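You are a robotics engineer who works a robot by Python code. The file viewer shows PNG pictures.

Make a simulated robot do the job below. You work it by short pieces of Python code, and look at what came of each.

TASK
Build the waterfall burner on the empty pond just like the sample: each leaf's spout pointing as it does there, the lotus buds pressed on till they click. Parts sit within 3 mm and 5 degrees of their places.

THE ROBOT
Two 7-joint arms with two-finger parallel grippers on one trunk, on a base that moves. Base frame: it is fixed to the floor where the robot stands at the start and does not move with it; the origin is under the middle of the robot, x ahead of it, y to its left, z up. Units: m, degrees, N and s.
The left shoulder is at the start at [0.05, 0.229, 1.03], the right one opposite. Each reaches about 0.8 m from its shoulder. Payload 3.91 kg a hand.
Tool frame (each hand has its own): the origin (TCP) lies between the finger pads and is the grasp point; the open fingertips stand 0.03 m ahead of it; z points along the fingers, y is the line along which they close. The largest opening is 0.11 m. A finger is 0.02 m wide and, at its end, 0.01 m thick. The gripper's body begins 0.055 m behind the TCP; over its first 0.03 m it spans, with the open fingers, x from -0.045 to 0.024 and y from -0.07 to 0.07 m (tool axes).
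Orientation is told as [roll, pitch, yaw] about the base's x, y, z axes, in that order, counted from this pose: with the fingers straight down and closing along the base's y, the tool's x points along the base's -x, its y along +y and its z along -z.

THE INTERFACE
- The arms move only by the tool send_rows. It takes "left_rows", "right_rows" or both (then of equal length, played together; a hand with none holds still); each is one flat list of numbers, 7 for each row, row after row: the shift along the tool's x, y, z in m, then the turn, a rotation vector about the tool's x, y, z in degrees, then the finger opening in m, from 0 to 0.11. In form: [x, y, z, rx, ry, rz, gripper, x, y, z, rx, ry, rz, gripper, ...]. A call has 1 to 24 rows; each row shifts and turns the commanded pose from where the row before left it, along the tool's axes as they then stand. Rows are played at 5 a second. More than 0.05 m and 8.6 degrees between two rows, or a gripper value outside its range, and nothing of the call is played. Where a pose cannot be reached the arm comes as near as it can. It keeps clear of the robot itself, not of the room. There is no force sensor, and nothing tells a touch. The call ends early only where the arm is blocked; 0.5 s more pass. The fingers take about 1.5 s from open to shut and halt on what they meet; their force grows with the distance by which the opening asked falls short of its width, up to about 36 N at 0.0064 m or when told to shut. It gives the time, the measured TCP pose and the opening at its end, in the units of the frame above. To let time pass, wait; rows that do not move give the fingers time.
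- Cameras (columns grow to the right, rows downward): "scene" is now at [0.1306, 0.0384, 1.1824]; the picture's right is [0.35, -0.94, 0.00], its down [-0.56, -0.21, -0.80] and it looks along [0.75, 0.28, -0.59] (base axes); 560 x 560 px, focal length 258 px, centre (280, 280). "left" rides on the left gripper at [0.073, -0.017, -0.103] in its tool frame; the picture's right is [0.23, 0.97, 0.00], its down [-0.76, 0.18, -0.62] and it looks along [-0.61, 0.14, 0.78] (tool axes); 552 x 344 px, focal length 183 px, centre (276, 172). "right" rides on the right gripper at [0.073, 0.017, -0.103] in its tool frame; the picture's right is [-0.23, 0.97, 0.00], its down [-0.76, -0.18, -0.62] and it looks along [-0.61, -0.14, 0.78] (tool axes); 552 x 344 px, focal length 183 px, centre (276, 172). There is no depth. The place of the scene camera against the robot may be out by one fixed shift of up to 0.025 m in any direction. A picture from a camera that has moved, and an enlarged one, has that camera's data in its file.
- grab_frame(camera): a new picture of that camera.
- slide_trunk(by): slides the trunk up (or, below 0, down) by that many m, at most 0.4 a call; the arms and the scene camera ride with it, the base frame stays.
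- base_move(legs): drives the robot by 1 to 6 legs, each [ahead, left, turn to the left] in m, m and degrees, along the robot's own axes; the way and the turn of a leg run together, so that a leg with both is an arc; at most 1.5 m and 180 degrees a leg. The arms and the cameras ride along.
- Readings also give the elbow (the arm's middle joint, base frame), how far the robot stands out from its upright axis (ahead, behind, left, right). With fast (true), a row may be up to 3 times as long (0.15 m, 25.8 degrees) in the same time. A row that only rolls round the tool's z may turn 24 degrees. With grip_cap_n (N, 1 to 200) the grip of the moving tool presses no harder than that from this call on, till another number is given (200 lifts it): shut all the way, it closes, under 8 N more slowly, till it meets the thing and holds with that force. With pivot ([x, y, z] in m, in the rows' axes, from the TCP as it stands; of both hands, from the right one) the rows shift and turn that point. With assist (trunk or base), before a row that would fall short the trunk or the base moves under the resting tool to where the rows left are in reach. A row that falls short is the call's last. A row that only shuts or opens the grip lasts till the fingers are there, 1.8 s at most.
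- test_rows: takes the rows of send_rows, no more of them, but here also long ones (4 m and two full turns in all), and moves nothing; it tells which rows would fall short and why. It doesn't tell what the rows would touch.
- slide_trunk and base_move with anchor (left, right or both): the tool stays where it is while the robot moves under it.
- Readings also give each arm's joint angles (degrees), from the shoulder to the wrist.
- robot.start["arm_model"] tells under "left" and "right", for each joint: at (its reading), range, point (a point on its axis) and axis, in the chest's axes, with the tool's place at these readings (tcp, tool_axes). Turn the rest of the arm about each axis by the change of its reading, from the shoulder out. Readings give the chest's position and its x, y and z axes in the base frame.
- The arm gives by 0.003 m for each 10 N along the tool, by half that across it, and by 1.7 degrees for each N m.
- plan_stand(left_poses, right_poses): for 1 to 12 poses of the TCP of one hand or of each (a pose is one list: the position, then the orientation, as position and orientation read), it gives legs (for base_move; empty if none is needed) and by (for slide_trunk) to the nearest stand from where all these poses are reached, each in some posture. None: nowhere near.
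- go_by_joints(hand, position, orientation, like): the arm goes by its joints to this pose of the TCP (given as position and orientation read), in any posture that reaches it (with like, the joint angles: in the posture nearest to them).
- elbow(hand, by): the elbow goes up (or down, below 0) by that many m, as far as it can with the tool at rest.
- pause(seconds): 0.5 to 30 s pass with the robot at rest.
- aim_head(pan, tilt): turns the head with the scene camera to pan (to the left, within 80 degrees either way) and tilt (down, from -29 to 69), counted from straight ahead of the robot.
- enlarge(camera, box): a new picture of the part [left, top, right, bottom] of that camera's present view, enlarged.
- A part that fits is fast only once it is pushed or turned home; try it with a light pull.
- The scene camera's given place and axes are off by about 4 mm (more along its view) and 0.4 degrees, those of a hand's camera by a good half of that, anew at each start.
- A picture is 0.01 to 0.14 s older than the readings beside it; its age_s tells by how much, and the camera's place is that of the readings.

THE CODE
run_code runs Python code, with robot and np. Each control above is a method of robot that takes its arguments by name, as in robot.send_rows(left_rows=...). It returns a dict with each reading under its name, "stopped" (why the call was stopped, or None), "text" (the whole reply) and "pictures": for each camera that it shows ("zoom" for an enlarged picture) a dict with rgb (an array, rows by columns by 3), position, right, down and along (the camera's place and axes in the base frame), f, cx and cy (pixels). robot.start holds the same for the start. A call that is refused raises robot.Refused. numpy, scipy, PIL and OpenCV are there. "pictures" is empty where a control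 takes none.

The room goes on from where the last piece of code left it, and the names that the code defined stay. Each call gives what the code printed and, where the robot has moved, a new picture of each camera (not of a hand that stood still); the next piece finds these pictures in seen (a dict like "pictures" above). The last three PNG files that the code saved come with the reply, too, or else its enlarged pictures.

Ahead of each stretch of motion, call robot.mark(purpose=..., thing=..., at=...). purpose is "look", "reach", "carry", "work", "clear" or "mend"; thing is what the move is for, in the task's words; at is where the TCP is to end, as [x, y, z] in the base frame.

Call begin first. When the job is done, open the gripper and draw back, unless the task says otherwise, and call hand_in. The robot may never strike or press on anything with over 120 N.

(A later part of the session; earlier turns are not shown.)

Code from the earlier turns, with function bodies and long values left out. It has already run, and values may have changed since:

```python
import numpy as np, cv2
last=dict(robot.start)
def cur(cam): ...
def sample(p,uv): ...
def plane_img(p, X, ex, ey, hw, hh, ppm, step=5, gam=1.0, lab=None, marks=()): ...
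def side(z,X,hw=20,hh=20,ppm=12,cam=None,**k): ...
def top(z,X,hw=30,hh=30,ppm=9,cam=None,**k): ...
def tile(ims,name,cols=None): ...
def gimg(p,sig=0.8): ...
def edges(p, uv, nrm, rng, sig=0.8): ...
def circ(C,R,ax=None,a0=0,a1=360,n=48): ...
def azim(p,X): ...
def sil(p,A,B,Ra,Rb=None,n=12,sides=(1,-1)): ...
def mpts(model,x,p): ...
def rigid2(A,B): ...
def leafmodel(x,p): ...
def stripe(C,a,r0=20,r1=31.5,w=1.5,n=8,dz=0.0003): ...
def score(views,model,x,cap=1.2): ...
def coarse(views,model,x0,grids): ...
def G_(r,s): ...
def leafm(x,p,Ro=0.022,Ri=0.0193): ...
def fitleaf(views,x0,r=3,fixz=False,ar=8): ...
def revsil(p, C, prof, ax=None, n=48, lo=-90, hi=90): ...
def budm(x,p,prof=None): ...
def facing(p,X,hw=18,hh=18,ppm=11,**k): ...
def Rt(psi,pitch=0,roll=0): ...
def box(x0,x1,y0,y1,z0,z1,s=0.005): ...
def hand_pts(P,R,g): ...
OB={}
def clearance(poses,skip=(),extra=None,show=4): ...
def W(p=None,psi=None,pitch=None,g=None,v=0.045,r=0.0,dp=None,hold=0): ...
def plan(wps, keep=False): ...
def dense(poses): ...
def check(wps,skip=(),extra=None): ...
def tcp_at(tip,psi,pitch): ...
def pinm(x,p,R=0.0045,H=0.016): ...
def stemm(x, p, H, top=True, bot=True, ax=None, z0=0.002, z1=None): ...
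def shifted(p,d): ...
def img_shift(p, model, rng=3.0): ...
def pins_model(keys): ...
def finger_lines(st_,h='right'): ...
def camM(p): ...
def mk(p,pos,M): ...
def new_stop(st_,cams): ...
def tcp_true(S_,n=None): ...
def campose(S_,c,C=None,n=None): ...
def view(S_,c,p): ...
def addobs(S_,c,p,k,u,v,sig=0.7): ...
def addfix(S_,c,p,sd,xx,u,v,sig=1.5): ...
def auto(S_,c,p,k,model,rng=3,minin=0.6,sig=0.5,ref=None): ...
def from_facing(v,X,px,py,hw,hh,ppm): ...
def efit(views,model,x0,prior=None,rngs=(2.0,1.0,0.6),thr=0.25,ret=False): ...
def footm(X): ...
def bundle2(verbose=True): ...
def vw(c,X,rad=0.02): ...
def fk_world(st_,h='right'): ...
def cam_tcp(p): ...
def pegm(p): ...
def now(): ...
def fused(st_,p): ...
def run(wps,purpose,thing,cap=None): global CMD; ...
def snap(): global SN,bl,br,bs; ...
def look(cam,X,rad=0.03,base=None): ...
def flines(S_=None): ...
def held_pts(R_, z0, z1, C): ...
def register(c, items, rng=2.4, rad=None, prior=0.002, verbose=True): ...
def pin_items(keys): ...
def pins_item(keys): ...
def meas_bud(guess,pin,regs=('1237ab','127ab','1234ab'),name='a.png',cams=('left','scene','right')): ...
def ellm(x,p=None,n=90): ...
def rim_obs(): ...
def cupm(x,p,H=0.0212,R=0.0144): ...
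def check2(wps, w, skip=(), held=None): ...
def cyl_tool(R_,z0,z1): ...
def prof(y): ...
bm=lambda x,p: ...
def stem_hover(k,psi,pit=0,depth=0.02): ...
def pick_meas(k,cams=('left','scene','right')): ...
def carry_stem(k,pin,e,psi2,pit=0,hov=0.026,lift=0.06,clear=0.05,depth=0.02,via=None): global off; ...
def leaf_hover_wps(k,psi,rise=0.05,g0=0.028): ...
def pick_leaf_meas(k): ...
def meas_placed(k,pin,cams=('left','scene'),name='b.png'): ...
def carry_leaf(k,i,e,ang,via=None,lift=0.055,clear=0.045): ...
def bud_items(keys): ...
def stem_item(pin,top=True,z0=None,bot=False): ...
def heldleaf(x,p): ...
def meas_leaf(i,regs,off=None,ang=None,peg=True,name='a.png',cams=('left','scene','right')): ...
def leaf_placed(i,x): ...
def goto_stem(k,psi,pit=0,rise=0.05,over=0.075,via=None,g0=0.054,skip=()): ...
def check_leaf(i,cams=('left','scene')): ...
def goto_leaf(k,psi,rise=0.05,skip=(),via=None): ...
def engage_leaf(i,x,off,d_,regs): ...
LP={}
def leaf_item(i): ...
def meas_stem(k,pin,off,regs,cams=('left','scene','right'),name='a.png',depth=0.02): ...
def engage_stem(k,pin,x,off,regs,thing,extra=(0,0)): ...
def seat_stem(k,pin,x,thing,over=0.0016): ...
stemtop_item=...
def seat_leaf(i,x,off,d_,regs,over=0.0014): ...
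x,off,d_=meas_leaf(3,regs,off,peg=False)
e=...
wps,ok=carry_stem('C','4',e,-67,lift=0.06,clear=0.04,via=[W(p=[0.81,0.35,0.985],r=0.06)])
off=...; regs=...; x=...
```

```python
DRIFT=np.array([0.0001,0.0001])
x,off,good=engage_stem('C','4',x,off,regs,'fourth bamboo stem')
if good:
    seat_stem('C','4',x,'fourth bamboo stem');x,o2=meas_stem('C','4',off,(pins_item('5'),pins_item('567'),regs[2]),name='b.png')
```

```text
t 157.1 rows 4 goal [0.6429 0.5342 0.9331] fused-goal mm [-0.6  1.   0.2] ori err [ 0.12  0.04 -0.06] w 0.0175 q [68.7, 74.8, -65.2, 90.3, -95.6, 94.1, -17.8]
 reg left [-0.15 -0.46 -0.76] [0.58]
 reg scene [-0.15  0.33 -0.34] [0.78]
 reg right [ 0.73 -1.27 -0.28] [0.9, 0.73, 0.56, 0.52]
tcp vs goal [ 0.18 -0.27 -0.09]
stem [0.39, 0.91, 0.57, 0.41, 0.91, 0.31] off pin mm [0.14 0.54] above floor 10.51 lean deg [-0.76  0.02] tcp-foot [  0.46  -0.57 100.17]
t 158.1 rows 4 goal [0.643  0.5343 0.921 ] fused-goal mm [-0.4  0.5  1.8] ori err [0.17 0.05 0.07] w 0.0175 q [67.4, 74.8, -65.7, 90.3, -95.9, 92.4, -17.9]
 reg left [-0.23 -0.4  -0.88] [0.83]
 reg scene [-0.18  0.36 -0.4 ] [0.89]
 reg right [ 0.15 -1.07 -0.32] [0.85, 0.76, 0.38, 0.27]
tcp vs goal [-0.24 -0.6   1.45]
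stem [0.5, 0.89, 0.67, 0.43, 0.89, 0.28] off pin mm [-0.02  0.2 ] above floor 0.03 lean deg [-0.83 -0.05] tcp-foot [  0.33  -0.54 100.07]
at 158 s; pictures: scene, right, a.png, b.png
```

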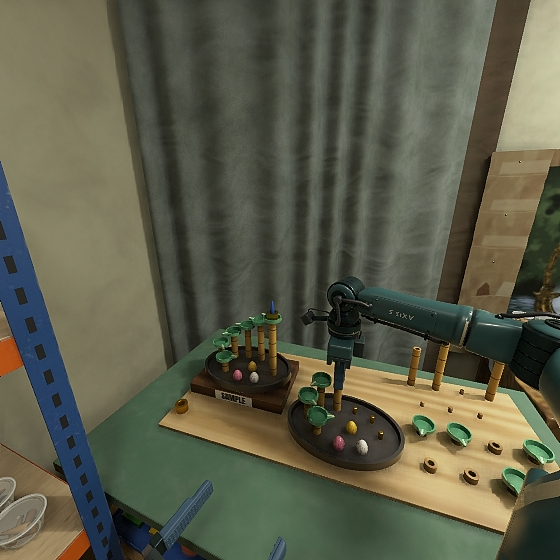

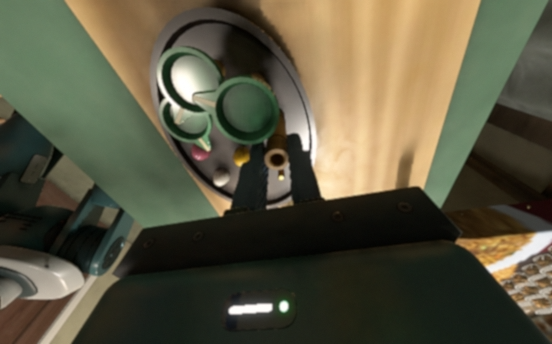

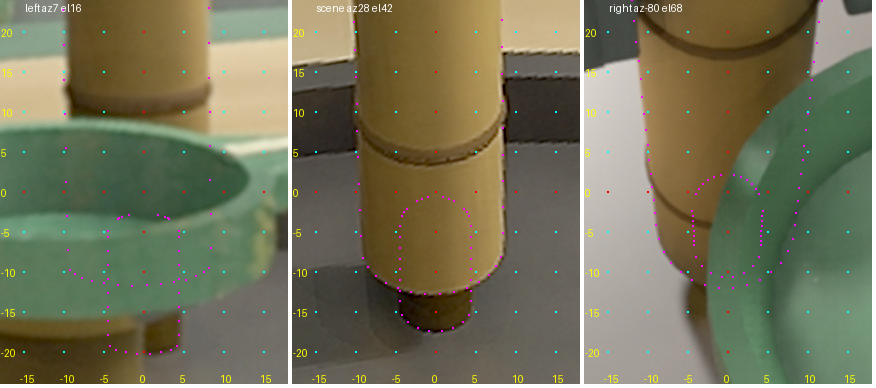

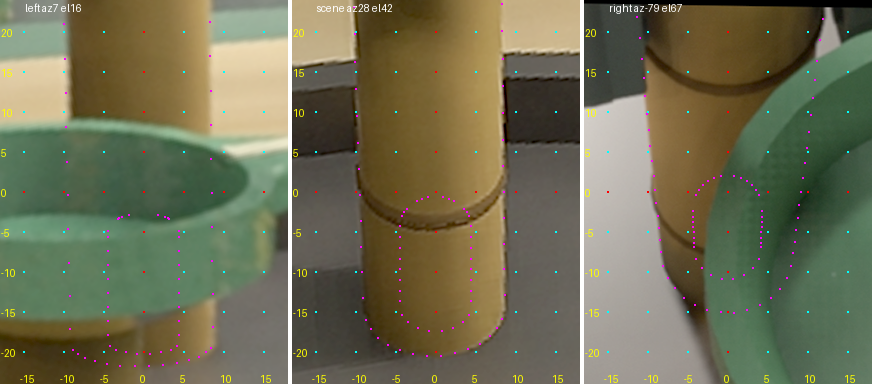

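```python
wps,ok=goto_leaf('B2',-2,rise=0.05,skip=('C','p4'))
if ok:
    r=run(wps,'reach','leaf',cap=10);e,ang=pick_leaf_meas('B2')
    register('left',leaf_item(1)+leaf_item(2)+pins_item('5'));register('scene',leaf_item(2)+pins_item('567'));meas_placed('C','4');check_leaf(3)
```

```text
15 rows; every row is in reach {'L3': 4.7, 'B2': 9.3, 'B1': 10.3, 'B2s': 16.3, 'F': 18.2}
17 rows; every row is in reach {'L3': 4.7, 'B1': 6.8, 'B2s': 14.3, 'F': 18.2, 'board': 20.0}
t 161.8 rows 15 goal [0.7496 0.3103 0.8748] fused-goal mm [-0.3  1.6  0.5] ori err [ 0.09  0.13 -0.09] w 0.0542 q [64.1, 110.8, -86.3, 98.2, -83.5, 68.3, -110.4]
leaf B2 [0.87] angle -154.6 true-goal mm [-0.75  0.43  0.2 ]
 reg left [-0.51 -0.49 -0.71] [0.86, 0.85, 0.83]
 reg scene [ 0.18  0.55 -0.76] [0.98, 0.88]
placed C [0.69, 0.97] foot off [-0.34 -0.02  0.37] lean [ 0.06 -0.03] top off [-0.25 -0.06 91.64]
leaf 3 [0.7, 0.96] off pin mm [ 1.01 -0.32] rim above floor 85.5 want 85.6 angle err 0.35 tilt [0.1 0.3]
at 162 s; pictures: scene, right, a.png, b.png
```

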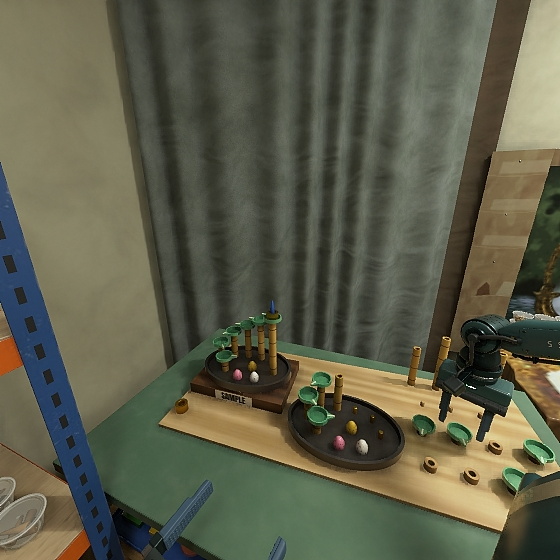

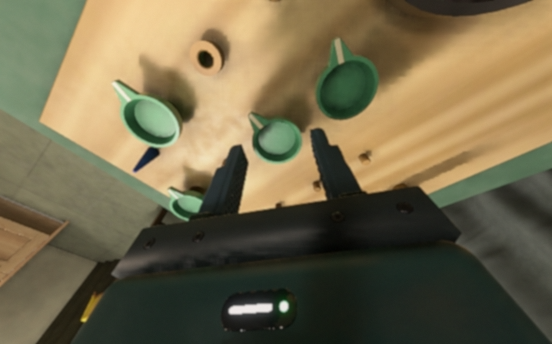

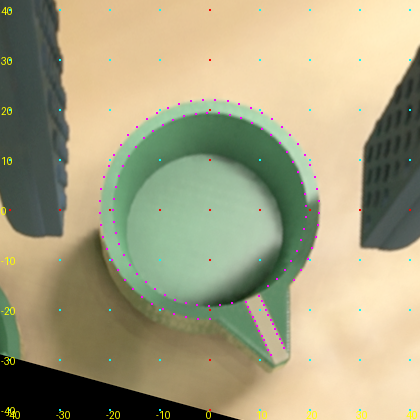

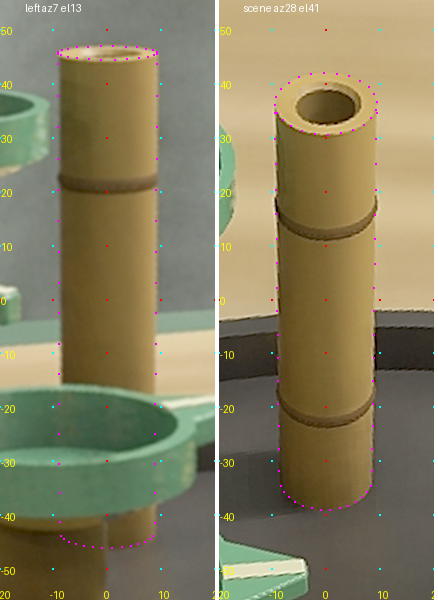

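```python
wps,ok=carry_leaf('B2',4,e,ang,lift=0.10,clear=0.032)
if ok:
    r=run(wps,'carry','leaf',cap=10);del OB['B2'],OB['B2s']
    regs=(stemtop_item('4',0.04)+leaf_item(3),stemtop_item('4',0.06,False)+leaf_item(2)+pins_item('567'),leaf_item(3)+leaf_item(1)+bud_items('ab'))
    x,off,d_=meas_leaf(4,regs)
```

```text
22 rows; every row is in reach {'board': 1.8, 'C': 6.4, 'B1': 7.6, 'L3': 17.0, 'F': 36.9}
t 167.8 rows 22 goal [0.6422 0.5339 0.968 ] fused-goal mm [-1.1  0.4 -0.9] ori err [ 0.35  0.18 -0.04] w 0.0427 q [67.5, 74.1, -57.5, 90.8, -96.3, 100.5, -9.5]
 reg left [-0.2  -0.35 -0.88] [0.7, 0.72]
 reg scene [ 0.18  0.41 -0.78] [0.95, 0.94, 0.92]
 reg right [ 0.42 -1.1   0.2 ] [0.86, 0.75, 0.42, 0.08]
tcp vs goal [-0.64 -0.7  -0.74]
leaf [0.47, 0.56, 0.8] peg off mm [ 0.02 -1.82] rim above stem 30.2 angle err -0.59 tilt [ 0.19 -0.32] peg [23.6] tcp-rim [-0.53  1.2  23.07]
at 168 s; pictures: scene, right, a.png
```

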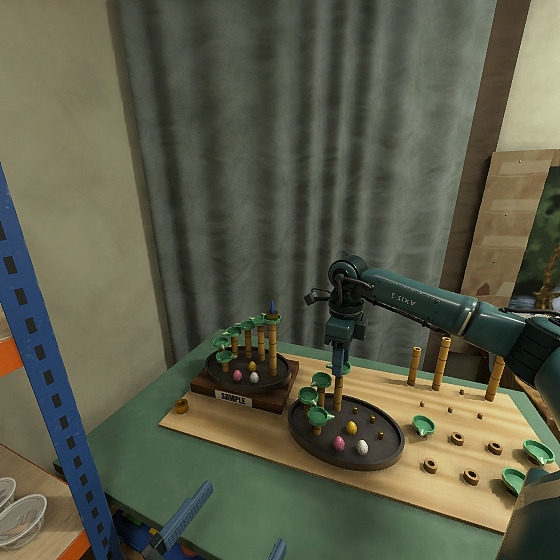

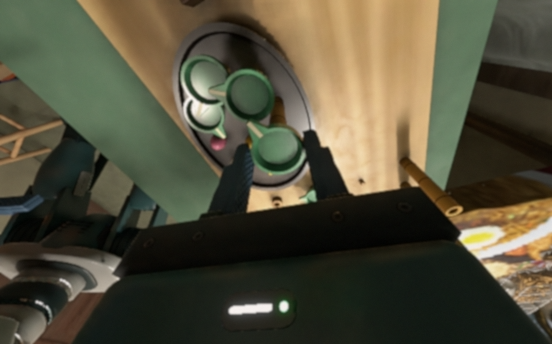

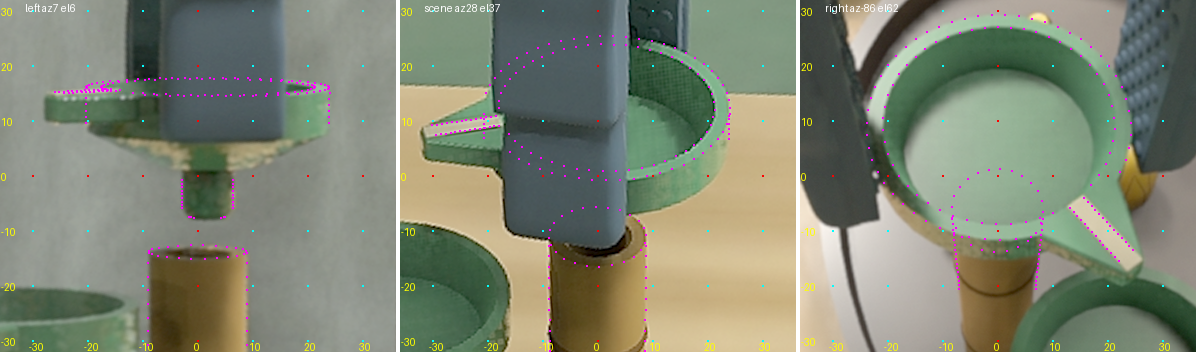

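```python
d_[1]=-0.0010;d_[0]=0.0001
regs=(stemtop_item('4',0.05,False)+leaf_item(3),stemtop_item('4',0.07,False)+leaf_item(2)+pins_item('567'),leaf_item(3)+leaf_item(1)+bud_items('a'))
x,off,d_,good=engage_leaf(4,x,off,d_,regs)
if good:x=seat_leaf(4,x,off,d_,regs)
```

```text
t 169.0 rows 4 goal [0.6422 0.535  0.9573] fused-goal mm [-0.9  1.5 -0.7] ori err [-0.   -0.08 -0.12] w 0.0427 q [66.5, 73.5, -58.0, 89.9, -96.6, 99.4, -10.3]
 reg left [-0.17 -0.48 -0.91] [0.85, 0.69]
 reg scene [ 0.21  0.46 -0.8 ] [0.75, 0.94, 0.9]
 reg right [ 0.15 -0.7   0.05] [0.72, 0.77, 0.38]
tcp vs goal [-0.76  0.83 -0.68]
leaf [0.41, 0.56, 0.81] peg off mm [-0.43  0.39] rim above stem 19.4 angle err -0.2 tilt [-0.21 -0.01] peg [] tcp-rim [-0.32  1.45 23.23]
t 169.7 rows 3 goal [0.6426 0.535  0.9507] fused-goal mm [-0.7  1.2  0.7] ori err [-0.07 -0.07 -0.12] w 0.0427 q [65.8, 73.5, -58.2, 89.9, -96.7, 98.5, -10.5]
 reg left [-0.23 -0.41 -0.99] [0.85, 0.68]
 reg scene [ 0.33  0.62 -0.9 ] [0.7, 0.95, 0.91]
 reg right [-0.04 -0.18 -0.46] [0.74, 0.74, 0.31]
tcp vs goal [-0.72  0.98  0.2 ]
leaf [0.41, 0.59, 0.82] peg off mm [-0.01  0.6 ] rim above stem 13.82 angle err -0.18 tilt [-0.18 -0.06] peg [] tcp-rim [-0.31  1.35 23.08]
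at 170 s; pictures: scene, right, a.png, b.png
```

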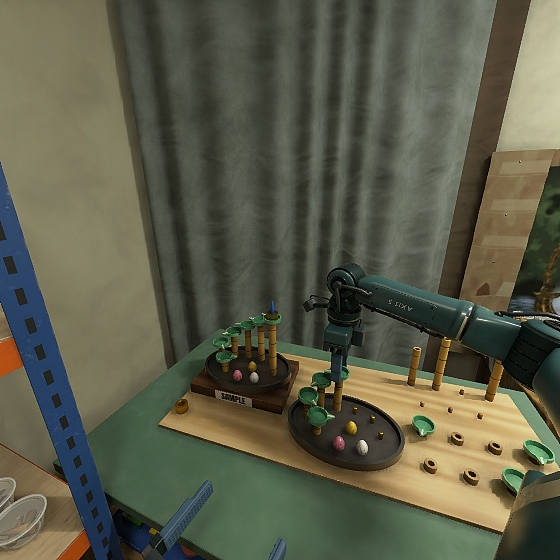

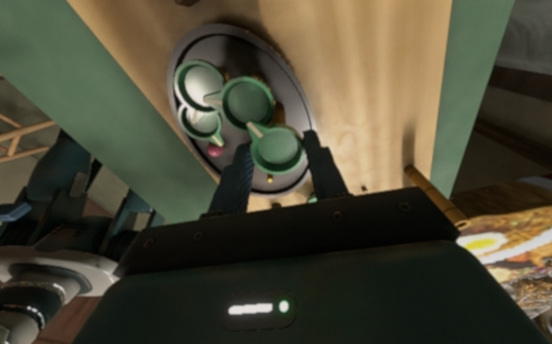

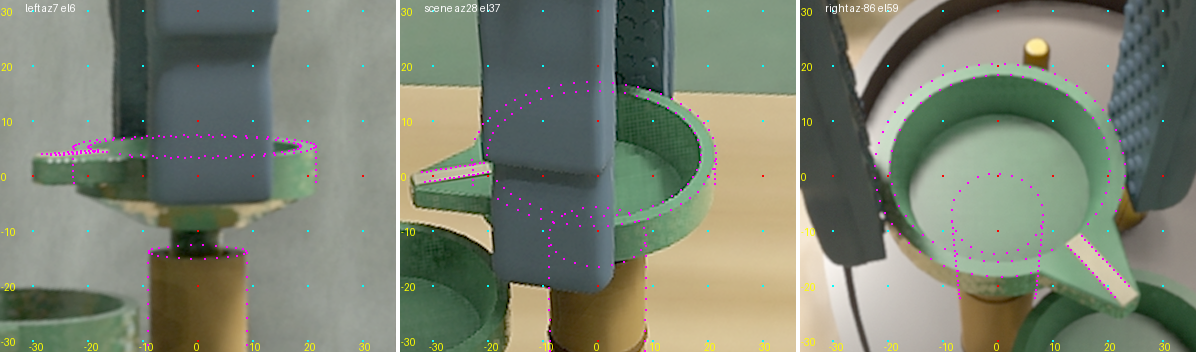

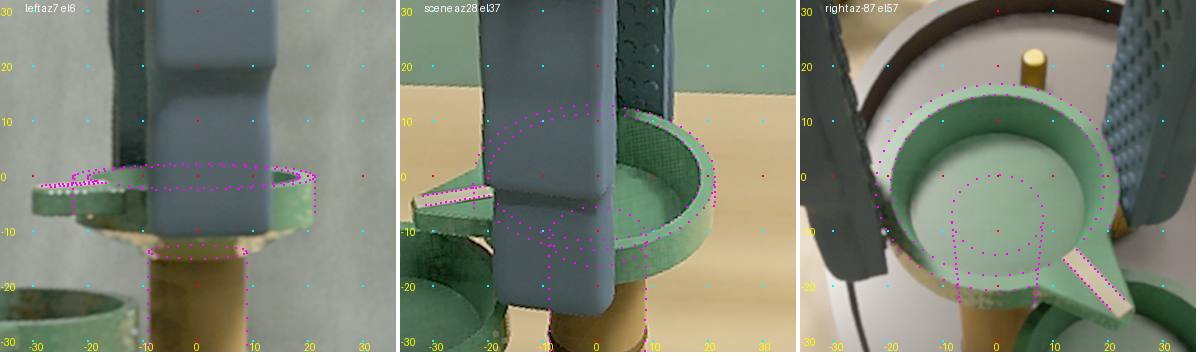

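```python
wps,ok=goto_stem('A',-82,rise=0.055,over=0.08,skip=('L4','L4s'))
if ok:
    r=run(wps,'reach','fifth bamboo stem',cap=12);e=pick_meas('A')
    register('left',leaf_item(1)+leaf_item(2)+pins_item('5'));register('scene',leaf_item(2)+pins_item('567'))
    for i in(3,4):LP[i]=check_leaf(i)[:4]
```

```text
13 rows; every row is in reach {'A': 9.7, 'L3': 13.3, 'C': 18.5, 'F': 31.8, 'L3s': 32.0}
16 rows; every row is in reach {'L3': 13.3, 'C': 18.5, 'B': 25.2, 'F': 31.8, 'L3s': 32.0}
t 173.3 rows 13 goal [0.8664 0.4378 0.956 ] fused-goal mm [-2.4  1.6  0.3] ori err [ 0.31 -0.15 -0.03] w 0.0342 q [69.7, 75.6, -54.3, 45.4, -105.2, 97.6, -49.7]
 reg right [ 0.01 -0.74  0.6 ] [0.79, 0.5]
true-goal mm [-2.35  0.85  0.86]
 reg left [-0.64 -0.48 -0.72] [0.85, 0.9, 0.92]
 reg scene [ 0.14  0.47 -0.77] [0.98, 0.94]
leaf 3 [0.68, 0.86] off pin mm [ 0.89 -0.41] rim above floor 85.6 want 85.6 angle err 0.48 tilt [-0.1  0.5]
leaf 4 [0.64, 0.95] off pin mm [-0.13  0.72] rim above floor 105.3 want 105.6 angle err -0.53 tilt [-0.2  0. ]
at 173 s; pictures: scene, right, a.png
```

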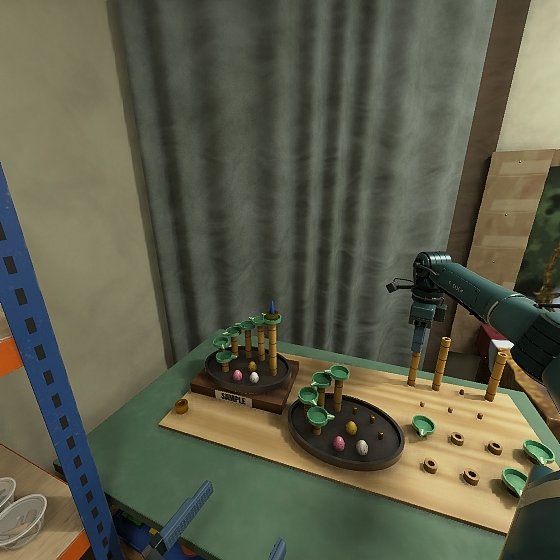

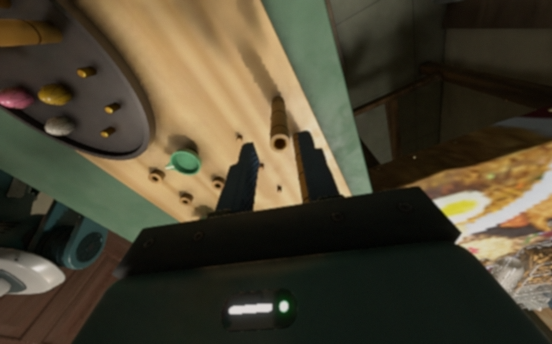

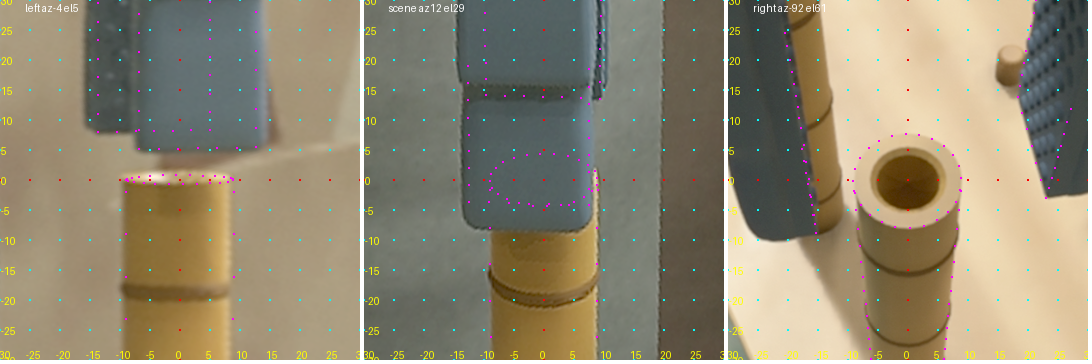

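```python
e[:2]*=0.85
wps,ok=carry_stem('A','5',e,-84,lift=0.07,clear=0.04)
if ok:
    r=run(wps,'carry','fifth bamboo stem',cap=12);del OB['A']
    regs=(pins_item('5')+leaf_item(1),pins_item('567'),leaf_item(4)+leaf_item(1)+bud_items('ab'))
    x,off=meas_stem('A','5',off,regs)
```

```text
19 rows; every row is in reach {'board': 0.1, 'p5': 9.2, 'L4': 9.9, 'C': 21.7, 'B': 24.2}
t 179.1 rows 19 goal [0.6587 0.4975 0.9666] fused-goal mm [-1.3  1.2 -0.9] ori err [ 0.26 -0.05  0.35] w 0.0166 q [64.6, 81.3, -57.4, 94.9, -93.4, 97.8, -3.0]
 reg left [-0.22 -0.46 -0.79] [0.86, 0.85]
 reg scene [-0.2   0.36 -0.44] [0.79]
 reg right [ 0.45 -0.82 -0.82] [0.68, 0.52, 0.27, 0.31]
tcp vs goal [-0.89  0.33 -1.73]
stem [0.7, 0.76, 0.43, 0.57, 0.76, 0.28] off pin mm [-0.74  0.76] above floor 20.77 lean deg [ 0.07 -0.35] tcp-foot [ -0.15  -0.43 121.71]
at 179 s; pictures: scene, right, a.png
```

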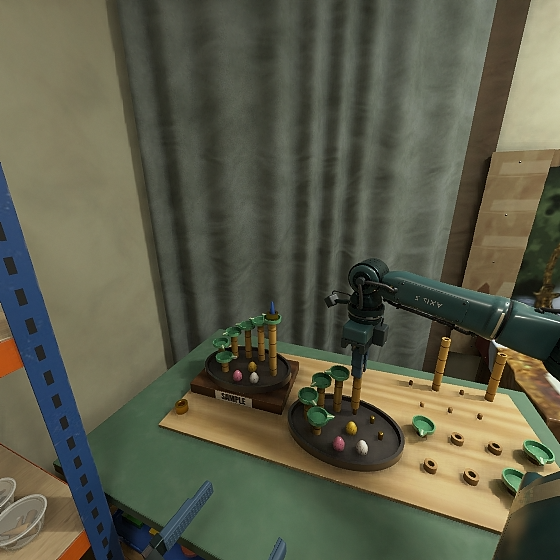

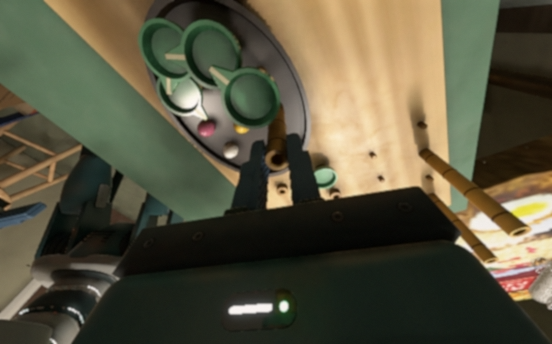

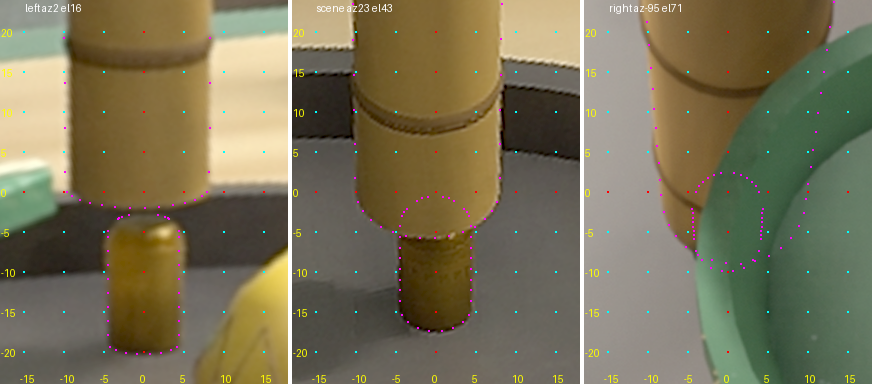

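```python
DRIFT=np.array([0.0,-0.0001])
x,off,good=engage_stem('A','5',x,off,regs,'fifth bamboo stem')
if good:
    seat_stem('A','5',x,'fifth bamboo stem');x,o2=meas_stem('A','5',off,(leaf_item(1)+leaf_item(2),pins_item('67')+leaf_item(2),regs[2]),name='b.png')
```

```text
t 180.2 rows 4 goal [0.6594 0.4966 0.9573] fused-goal mm [-0.2  0.8 -0.2] ori err [ 0.27 -0.12  0.33] w 0.0166 q [63.6, 81.6, -57.9, 94.8, -93.5, 96.3, -3.3]
 reg left [-0.24 -0.45 -0.84] [0.53, 0.83]
 reg scene [-0.34  0.39 -0.32] [0.72]
 reg right [-0.15  0.03 -0.32] [0.58, 0.56, 0.29, 0.31]
tcp vs goal [-0.32  0.86 -0.54]
stem [0.78, 0.8, 0.5, 0.63, 0.83, 0.28] off pin mm [0.51 0.41] above floor 12.62 lean deg [ 0.05 -0.27] tcp-foot [ -0.09  -0.41 121.79]
t 181.4 rows 4 goal [0.6594 0.4967 0.9431] fused-goal mm [-0.1  0.8  1.5] ori err [0.27 0.05 0.33] w 0.0166 q [62.1, 81.8, -58.6, 94.9, -93.8, 94.0, -3.4]
 reg left [-0.79 -0.57 -0.72] [0.85, 0.81]
 reg scene [ 0.27  0.52 -0.87] [0.9, 0.98]
 reg right [ 0.22 -0.79 -0.67] [0.65, 0.5, 0.29, 0.27]
tcp vs goal [ 0.1  -0.    0.86]
stem [0.65, 0.83, 0.52, 0.52, 0.85, 0.26] off pin mm [ 0.85 -0.16] above floor -0.06 lean deg [ 0.15 -0.36] tcp-foot [ -0.06  -0.61 121.64]
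at 181 s; pictures: scene, right, a.png, b.png
```

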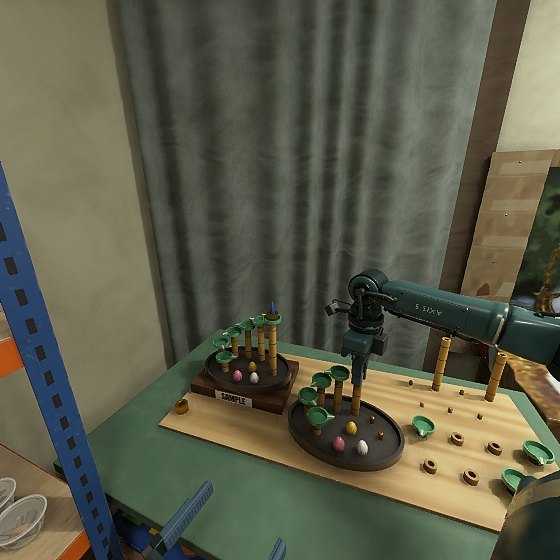

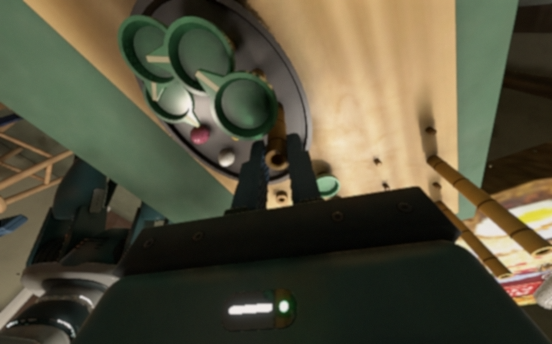

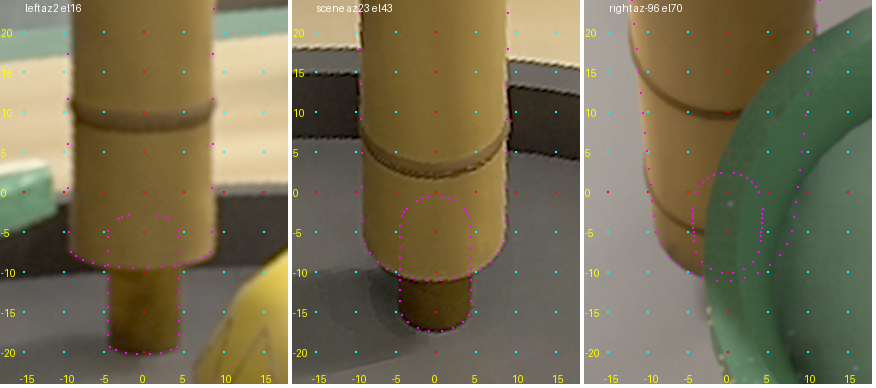

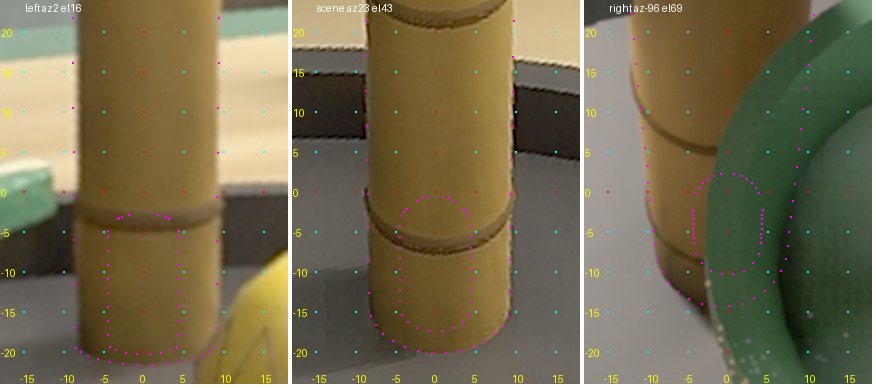

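```python
wps,ok=goto_leaf('B1',-18,rise=0.05,skip=('A','p5'))
if ok:
    r=run(wps,'reach','leaf',cap=10);e,ang=pick_leaf_meas('B1');print(last['right_elbow'])
    register('left',leaf_item(1)+leaf_item(2));register('scene',leaf_item(2)+leaf_item(1));meas_placed('A','5');check_leaf(4)
```

```text
15 rows; every row is in reach {'L4': 7.5, 'B1': 9.3, 'B1s': 16.5, 'C': 19.4, 'board': 36.0}
17 rows; every row is in reach {'L4': 7.5, 'B1s': 14.6, 'C': 19.4, 'board': 20.0, 'rim33': 33.9}
t 185.0 rows 15 goal [0.7216 0.3699 0.8748] fused-goal mm [-0.3  0.8  0.2] ori err [ 0.08 -0.31 -0.01] w 0.0541 q [54.5, 103.4, -74.1, 99.6, -85.5, 70.2, -84.3]
leaf B1 [0.95] angle -171.6 true-goal mm [-0.69  0.55  0.85]
[0.6375, 0.0995, 1.1654]
 reg left [-0.84 -0.6  -0.72] [0.86, 0.88]
 reg scene [-0.19  0.25 -0.32] [0.96, 0.96]
placed A [0.67, 0.99] foot off [ 0.25 -0.44  0.44] lean [ 0.14 -0.02] top off [  0.53  -0.49 111.66]
leaf 4 [0.64, 0.93] off pin mm [0.02 0.72] rim above floor 105.2 want 105.6 angle err -0.86 tilt [-0.3 -0. ]
at 185 s; pictures: scene, right, a.png, b.png
```

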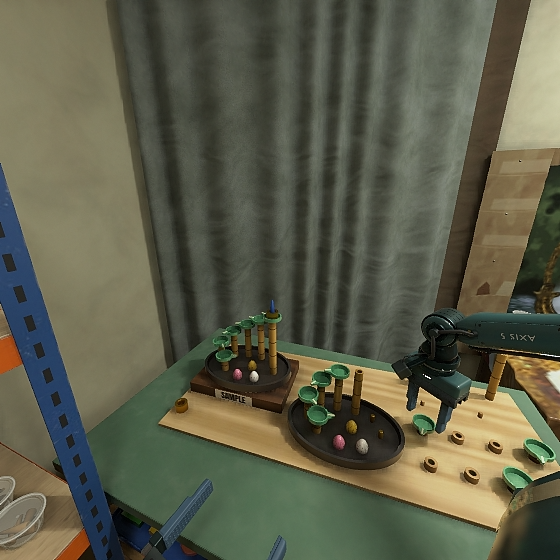

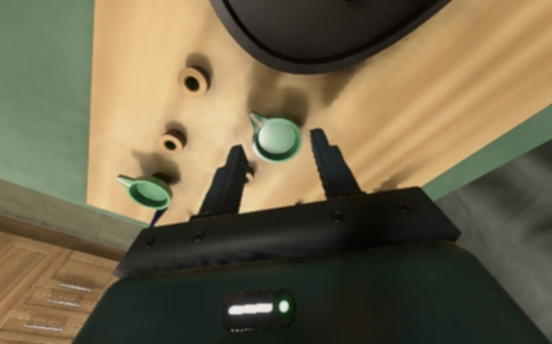

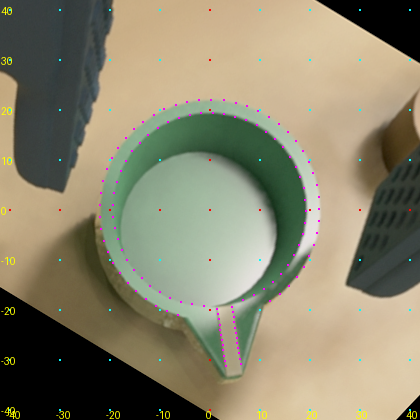

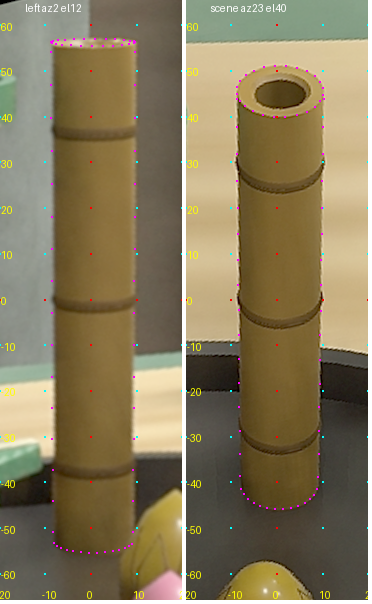

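```python
wps,ok=carry_leaf('B1',5,e,ang,lift=0.125,clear=0.032)
if ok:
    r=run(wps,'carry','leaf',cap=10);del OB['B1'],OB['B1s']
    regs=(stemtop_item('5',0.05)+leaf_item(3),stemtop_item('5',0.07,False)+leaf_item(2)+leaf_item(3),leaf_item(4)+leaf_item(2)+leaf_item(1))
    x,off,d_=meas_leaf(5,regs)
```

```text
24 rows; every row is in reach {'board': 1.1, 'A': 6.4, 'L4': 19.2, 'rim36': 32.4, 'rim37': 33.0}
t 191.3 rows 24 goal [0.6592 0.497  0.988 ] fused-goal mm [-1.2 -1.1 -0.2] ori err [0.18 0.05 0.09] w 0.0426 q [63.2, 80.9, -51.5, 94.6, -93.4, 102.2, 5.7]
 reg left [-0.14 -0.41 -0.82] [0.7, 0.7]
 reg scene [-0.44  0.08 -0.16] [0.75, 0.98, 0.89]
 reg right [ 0.91 -0.33  0.07] [0.59, 0.44, 0.65]
tcp vs goal [-0.34 -1.46 -0.12]
leaf [0.48, 0.41, 0.62] peg off mm [-0.52 -2.44] rim above stem 30.91 angle err -1.0 tilt [-1.11  0.25] peg [23.7] tcp-rim [ 0.07  0.51 22.97]
at 191 s; pictures: scene, right, a.png
```

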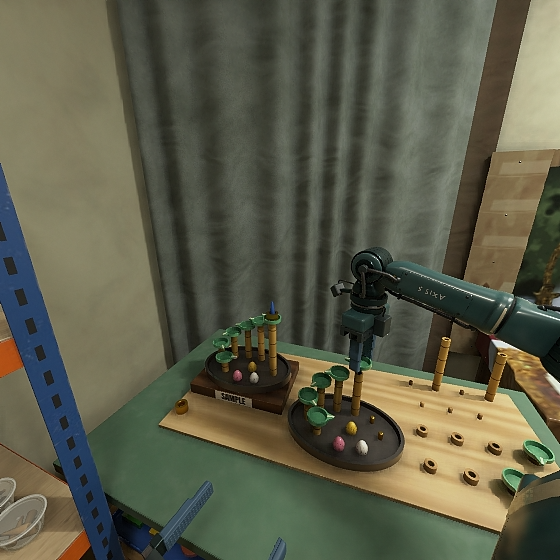

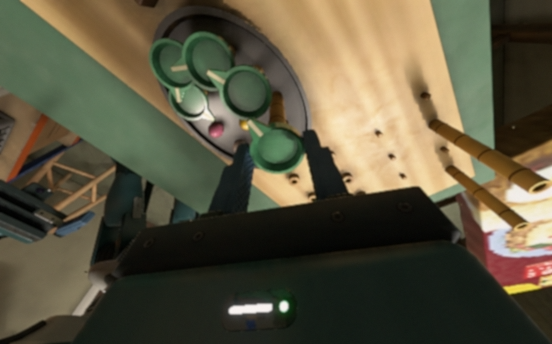

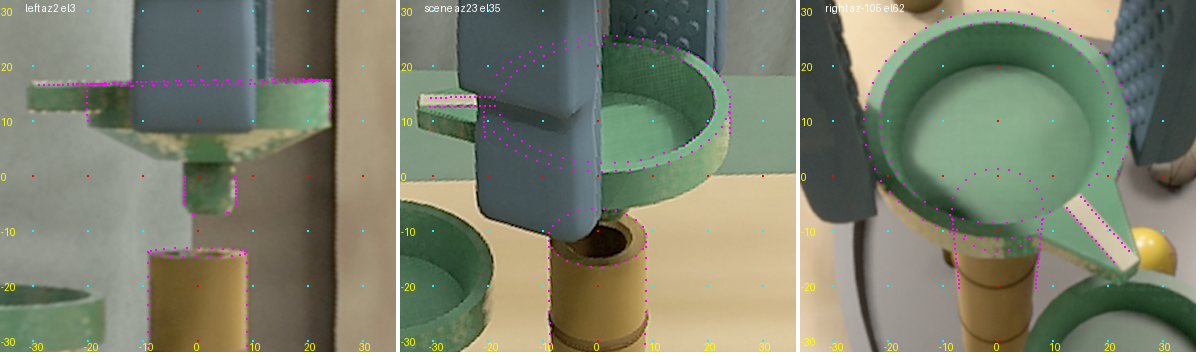

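```python
d_[1]=-0.0014;d_[0]=-0.0005
regs=(stemtop_item('5',0.05,False)+leaf_item(3),stemtop_item('5',0.08,False)+leaf_item(2)+leaf_item(3),leaf_item(4)+leaf_item(3)+leaf_item(1))
x,off,d_,good=engage_leaf(5,x,off,d_,regs)
if good:x=seat_leaf(5,x,off,d_,regs)
```

```text
t 192.4 rows 4 goal [0.6597 0.4983 0.9766] fused-goal mm [-0.3  1.3  0.2] ori err [ 0.13  0.09 -0.04] w 0.0426 q [62.1, 80.5, -52.1, 94.1, -93.9, 100.5, 4.6]
 reg left [-2.16 -0.83 -0.5 ] [1.0, 0.72]
 reg scene [-0.75 -0.21  0.25] [0.6, 0.97, 0.9]
 reg right [-0.11 -0.96 -0.78] [0.17, 0.69, 0.56]
tcp vs goal [-0.44  0.29 -0.56]
leaf [0.43, 0.37, 0.56] peg off mm [0.01 0.96] rim above stem 19.86 angle err 0.11 tilt [-1.04  0.67] peg [] tcp-rim [-0.23  0.2  22.17]
t 193.3 rows 3 goal [0.6599 0.498  0.9696] fused-goal mm [-1.4  1.1  1.1] ori err [ 0.2   0.06 -0.12] w 0.0426 q [61.3, 80.7, -52.5, 94.3, -94.0, 99.4, 4.7]
 reg left [-1.51 -0.7  -0.56] [0.95, 0.73]
 reg scene [-0.47  0.01 -0.06] [0.6, 0.98, 0.9]
 reg right [ 0.52 -0.98 -0.72] [0.1, 0.7, 0.57]
tcp vs goal [-0.88  0.17  0.4 ]
leaf [0.45, 0.57, 0.59] peg off mm [-0.28  0.97] rim above stem 13.94 angle err -0.04 tilt [-0.01  0.89] peg [] tcp-rim [-0.27  0.2  22.  ]
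at 193 s; pictures: scene, right, a.png, b.png
```

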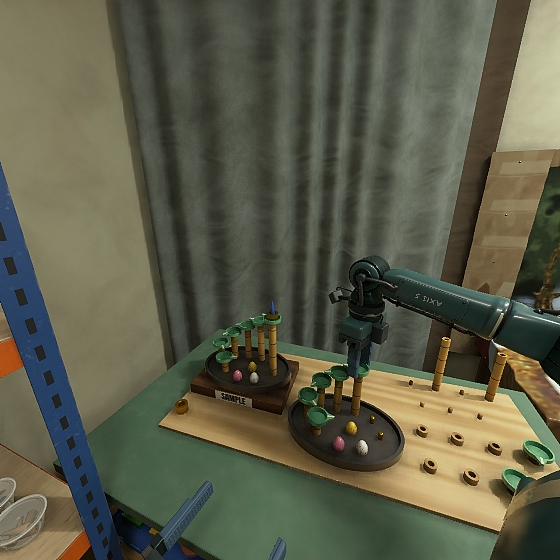

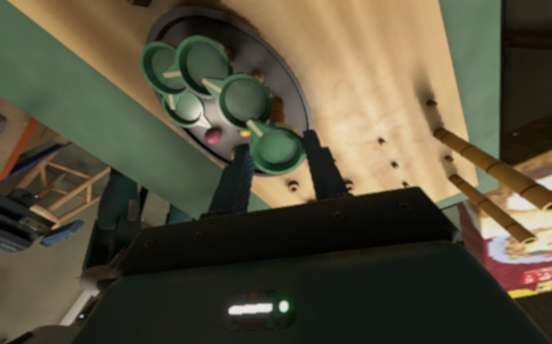

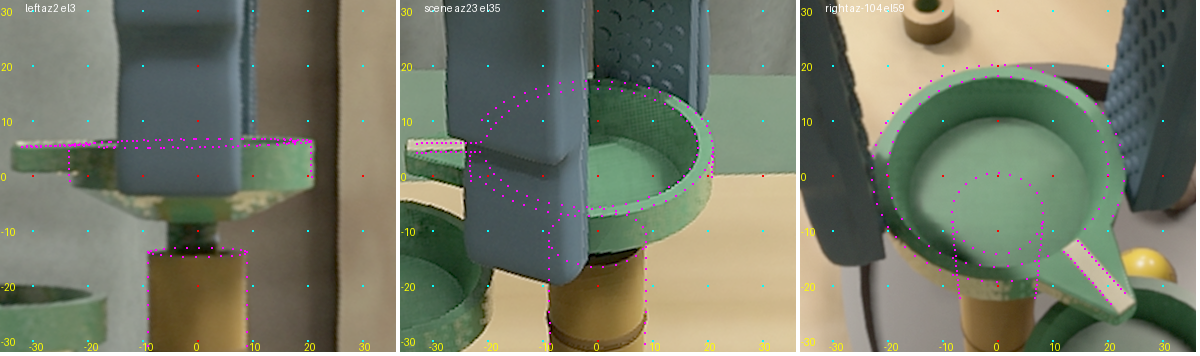

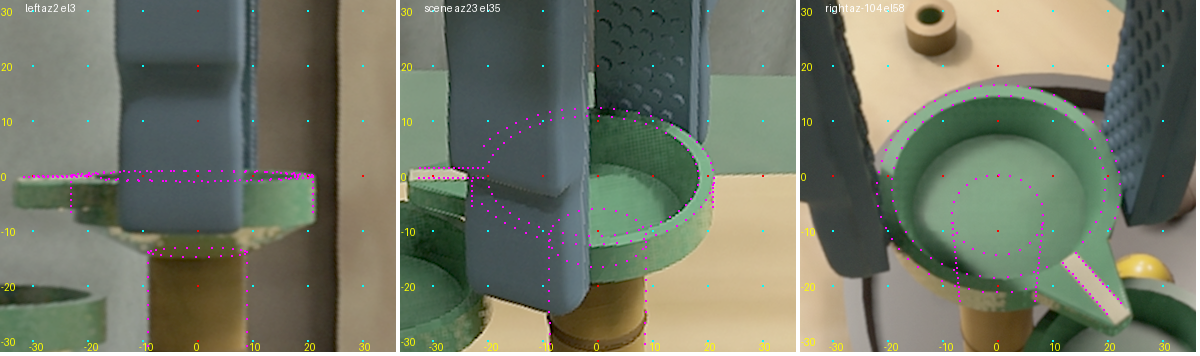

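```python
wps,ok=goto_stem('D',-100,rise=0.05,over=0.065,via=[W(p=[0.83,0.31,1.02],psi=-98,r=0.06)],skip=('L5','L5s'))
if ok:
    r=run(wps,'reach','sixth bamboo stem',cap=12);e=pick_meas('D')
    register('left',leaf_item(1)+leaf_item(2));register('scene',leaf_item(2)+leaf_item(1))
    for i in(4,5):LP[i]=check_leaf(i)[:4]
```

```text
15 rows; every row is in reach {'D': 9.7, 'L4': 12.9, 'A': 17.4, 'C': 31.2, 'L4s': 41.2}
18 rows; every row is in reach {'L4': 12.9, 'A': 17.4, 'C': 31.2, 'L4s': 41.2, 'L3': 45.0}
t 197.5 rows 15 goal [0.9423 0.2751 0.976 ] fused-goal mm [-0.8  0.4  0.5] ori err [0.11 0.13 0.05] w 0.0354 q [68.9, 81.9, -36.6, 23.8, -121.2, 99.6, -61.2]
 reg right [-0.81 -0.33 -0.12] [0.88, 0.5]
true-goal mm [-1.58  0.1   0.4 ]
 reg left [-0.98 -0.66 -0.65] [0.85, 0.86]
 reg scene [-0.17  0.31 -0.37] [0.98, 0.96]
leaf 4 [0.63, 0.89] off pin mm [-0.14  0.72] rim above floor 105.4 want 105.6 angle err -0.67 tilt [-0.3  0.1]
leaf 5 [0.6, 0.94] off pin mm [-0.08  0.  ] rim above floor 125.8 want 125.5 angle err 0.01 tilt [0.1 0.4]
at 197 s; pictures: scene, right, a.png
```

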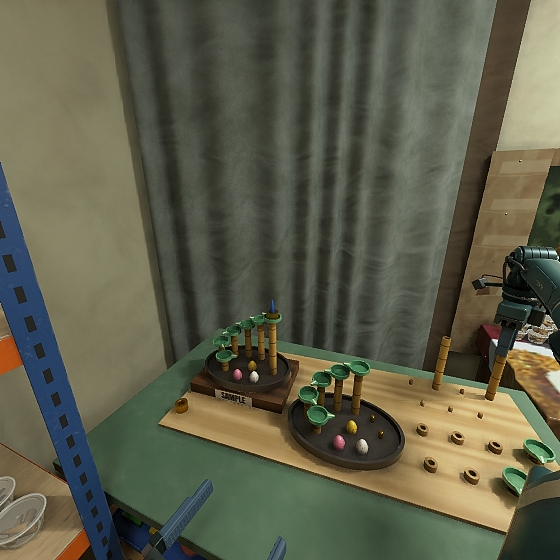

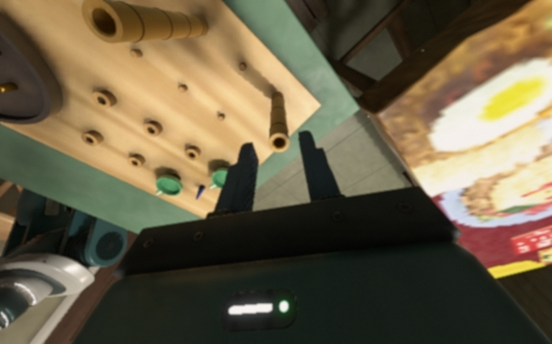

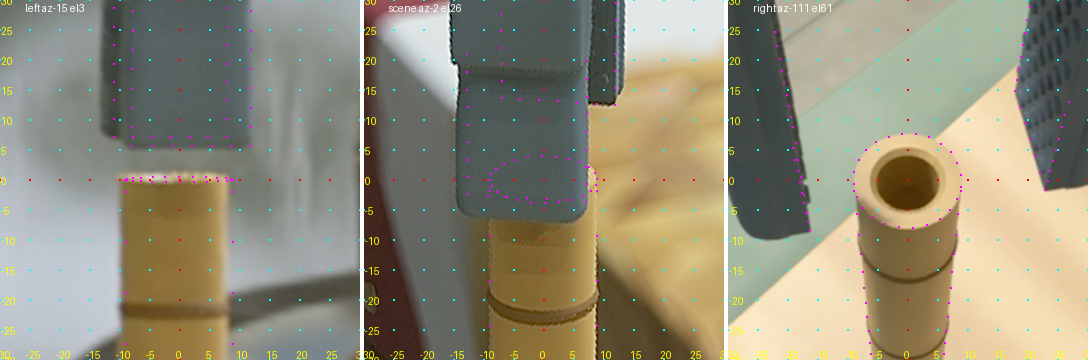

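```python
e[:2]*=0.85
wps,ok=carry_stem('D','6',e,-102,lift=0.05,clear=0.04,via=[W(p=[0.81,0.33,1.02],r=0.06)])
if ok:
    r=run(wps,'carry','sixth bamboo stem',cap=12);del OB['D']
    regs=(pins_item('6')+leaf_item(1),pins_item('67'),leaf_item(5)+leaf_item(3)+leaf_item(1)+bud_items('ab'))
    x,off=meas_stem('D','6',off,regs)
```

```text
21 rows; every row is in reach {'board': 0.6, 'p6': 9.2, 'L5': 9.9, 'A': 21.9, 'rim30': 27.4}
t 204.4 rows 21 goal [0.6616 0.4575 0.9865] fused-goal mm [-1.1  0.1  0. ] ori err [0.25 0.02 0.3 ] w 0.0171 q [51.4, 89.5, -42.7, 101.0, -88.9, 98.6, 14.2]
 reg left [-0.51 -0.47 -0.85] [0.81, 0.88]
 reg scene [-0.34  0.32 -0.34] [0.71]
 reg right [-0.06 -1.16 -0.96] [0.26, 0.44, 0.58, 0.38, 0.44]
tcp vs goal [-1.2  -1.05 -0.93]
stem [0.72, 0.78, 0.59, 0.54, 0.76, 0.29] off pin mm [-0.54 -2.1 ] above floor 22.44 lean deg [-0.21 -0.26] tcp-foot [ -0.66   1.05 140.79]
at 204 s; pictures: scene, right, a.png
```

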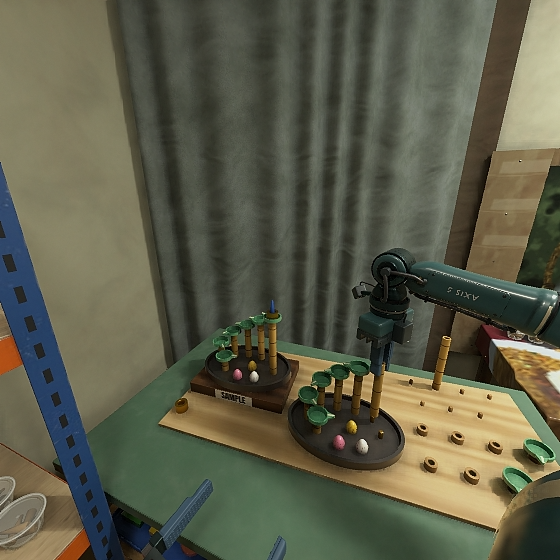

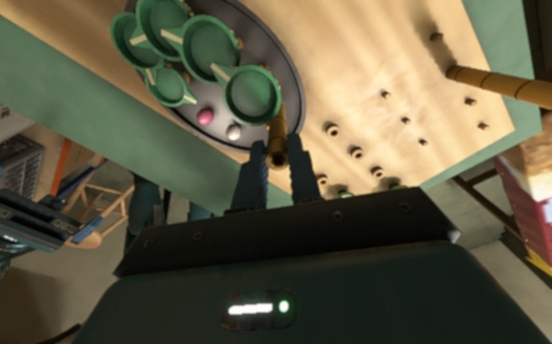

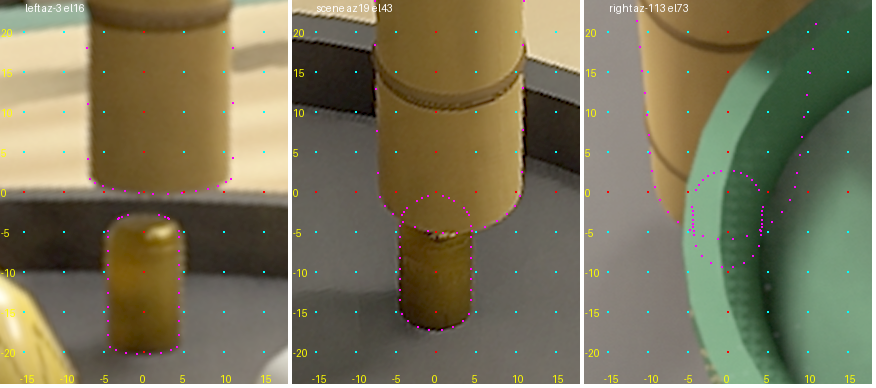

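```python
DRIFT=np.array([0.0,0.0])
x,off,good=engage_stem('D','6',x,off,regs,'sixth bamboo stem',extra=(-0.0005,-0.0012))
if good:
    seat_stem('D','6',x,'sixth bamboo stem');x,o2=meas_stem('D','6',off,(leaf_item(1)+leaf_item(2),pins_item('7')+leaf_item(2),regs[2]),name='b.png')
```

```text
t 205.7 rows 4 goal [0.6617 0.4584 0.9756] fused-goal mm [-0.9  0.8  0.8] ori err [ 0.21  0.02 -0.18] w 0.0171 q [50.4, 89.3, -43.4, 100.9, -89.3, 96.9, 14.7]
 reg left [-0.38 -0.4  -0.84] [0.47, 0.88]
 reg scene [-0.36  0.4  -0.29] [0.69]
 reg right [-0.28 -0.81 -0.48] [0.25, 0.46, 0.55, 0.31, 0.29]
tcp vs goal [-1.14  0.02  0.3 ]
stem [0.87, 0.78, 0.59, 0.57, 0.78, 0.31] off pin mm [-0.34  0.1 ] above floor 12.1 lean deg [-0.  -0.4] tcp-foot [ -0.75   0.82 141.42]
t 206.6 rows 4 goal [0.662  0.4586 0.9619] fused-goal mm [-0.3  1.5  3.2] ori err [ 0.19  0.14 -0.2 ] w 0.0171 q [49.1, 89.4, -44.5, 100.7, -89.7, 94.6, 14.4]
 reg left [-1.06 -0.51 -0.63] [0.89, 0.79]
 reg scene [ 0.29  0.55 -0.88] [0.83, 0.95]
 reg right [-0.   -1.04 -1.45] [0.27, 0.44, 0.59, 0.38, 0.27]
tcp vs goal [-0.29  0.48  1.79]
stem [0.76, 0.74, 0.55, 0.57, 0.7, 0.31] off pin mm [0.43 0.31] above floor 0.18 lean deg [-0.36 -0.21] tcp-foot [ -0.31   1.32 141.13]
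at 207 s; pictures: scene, right, a.png, b.png
```

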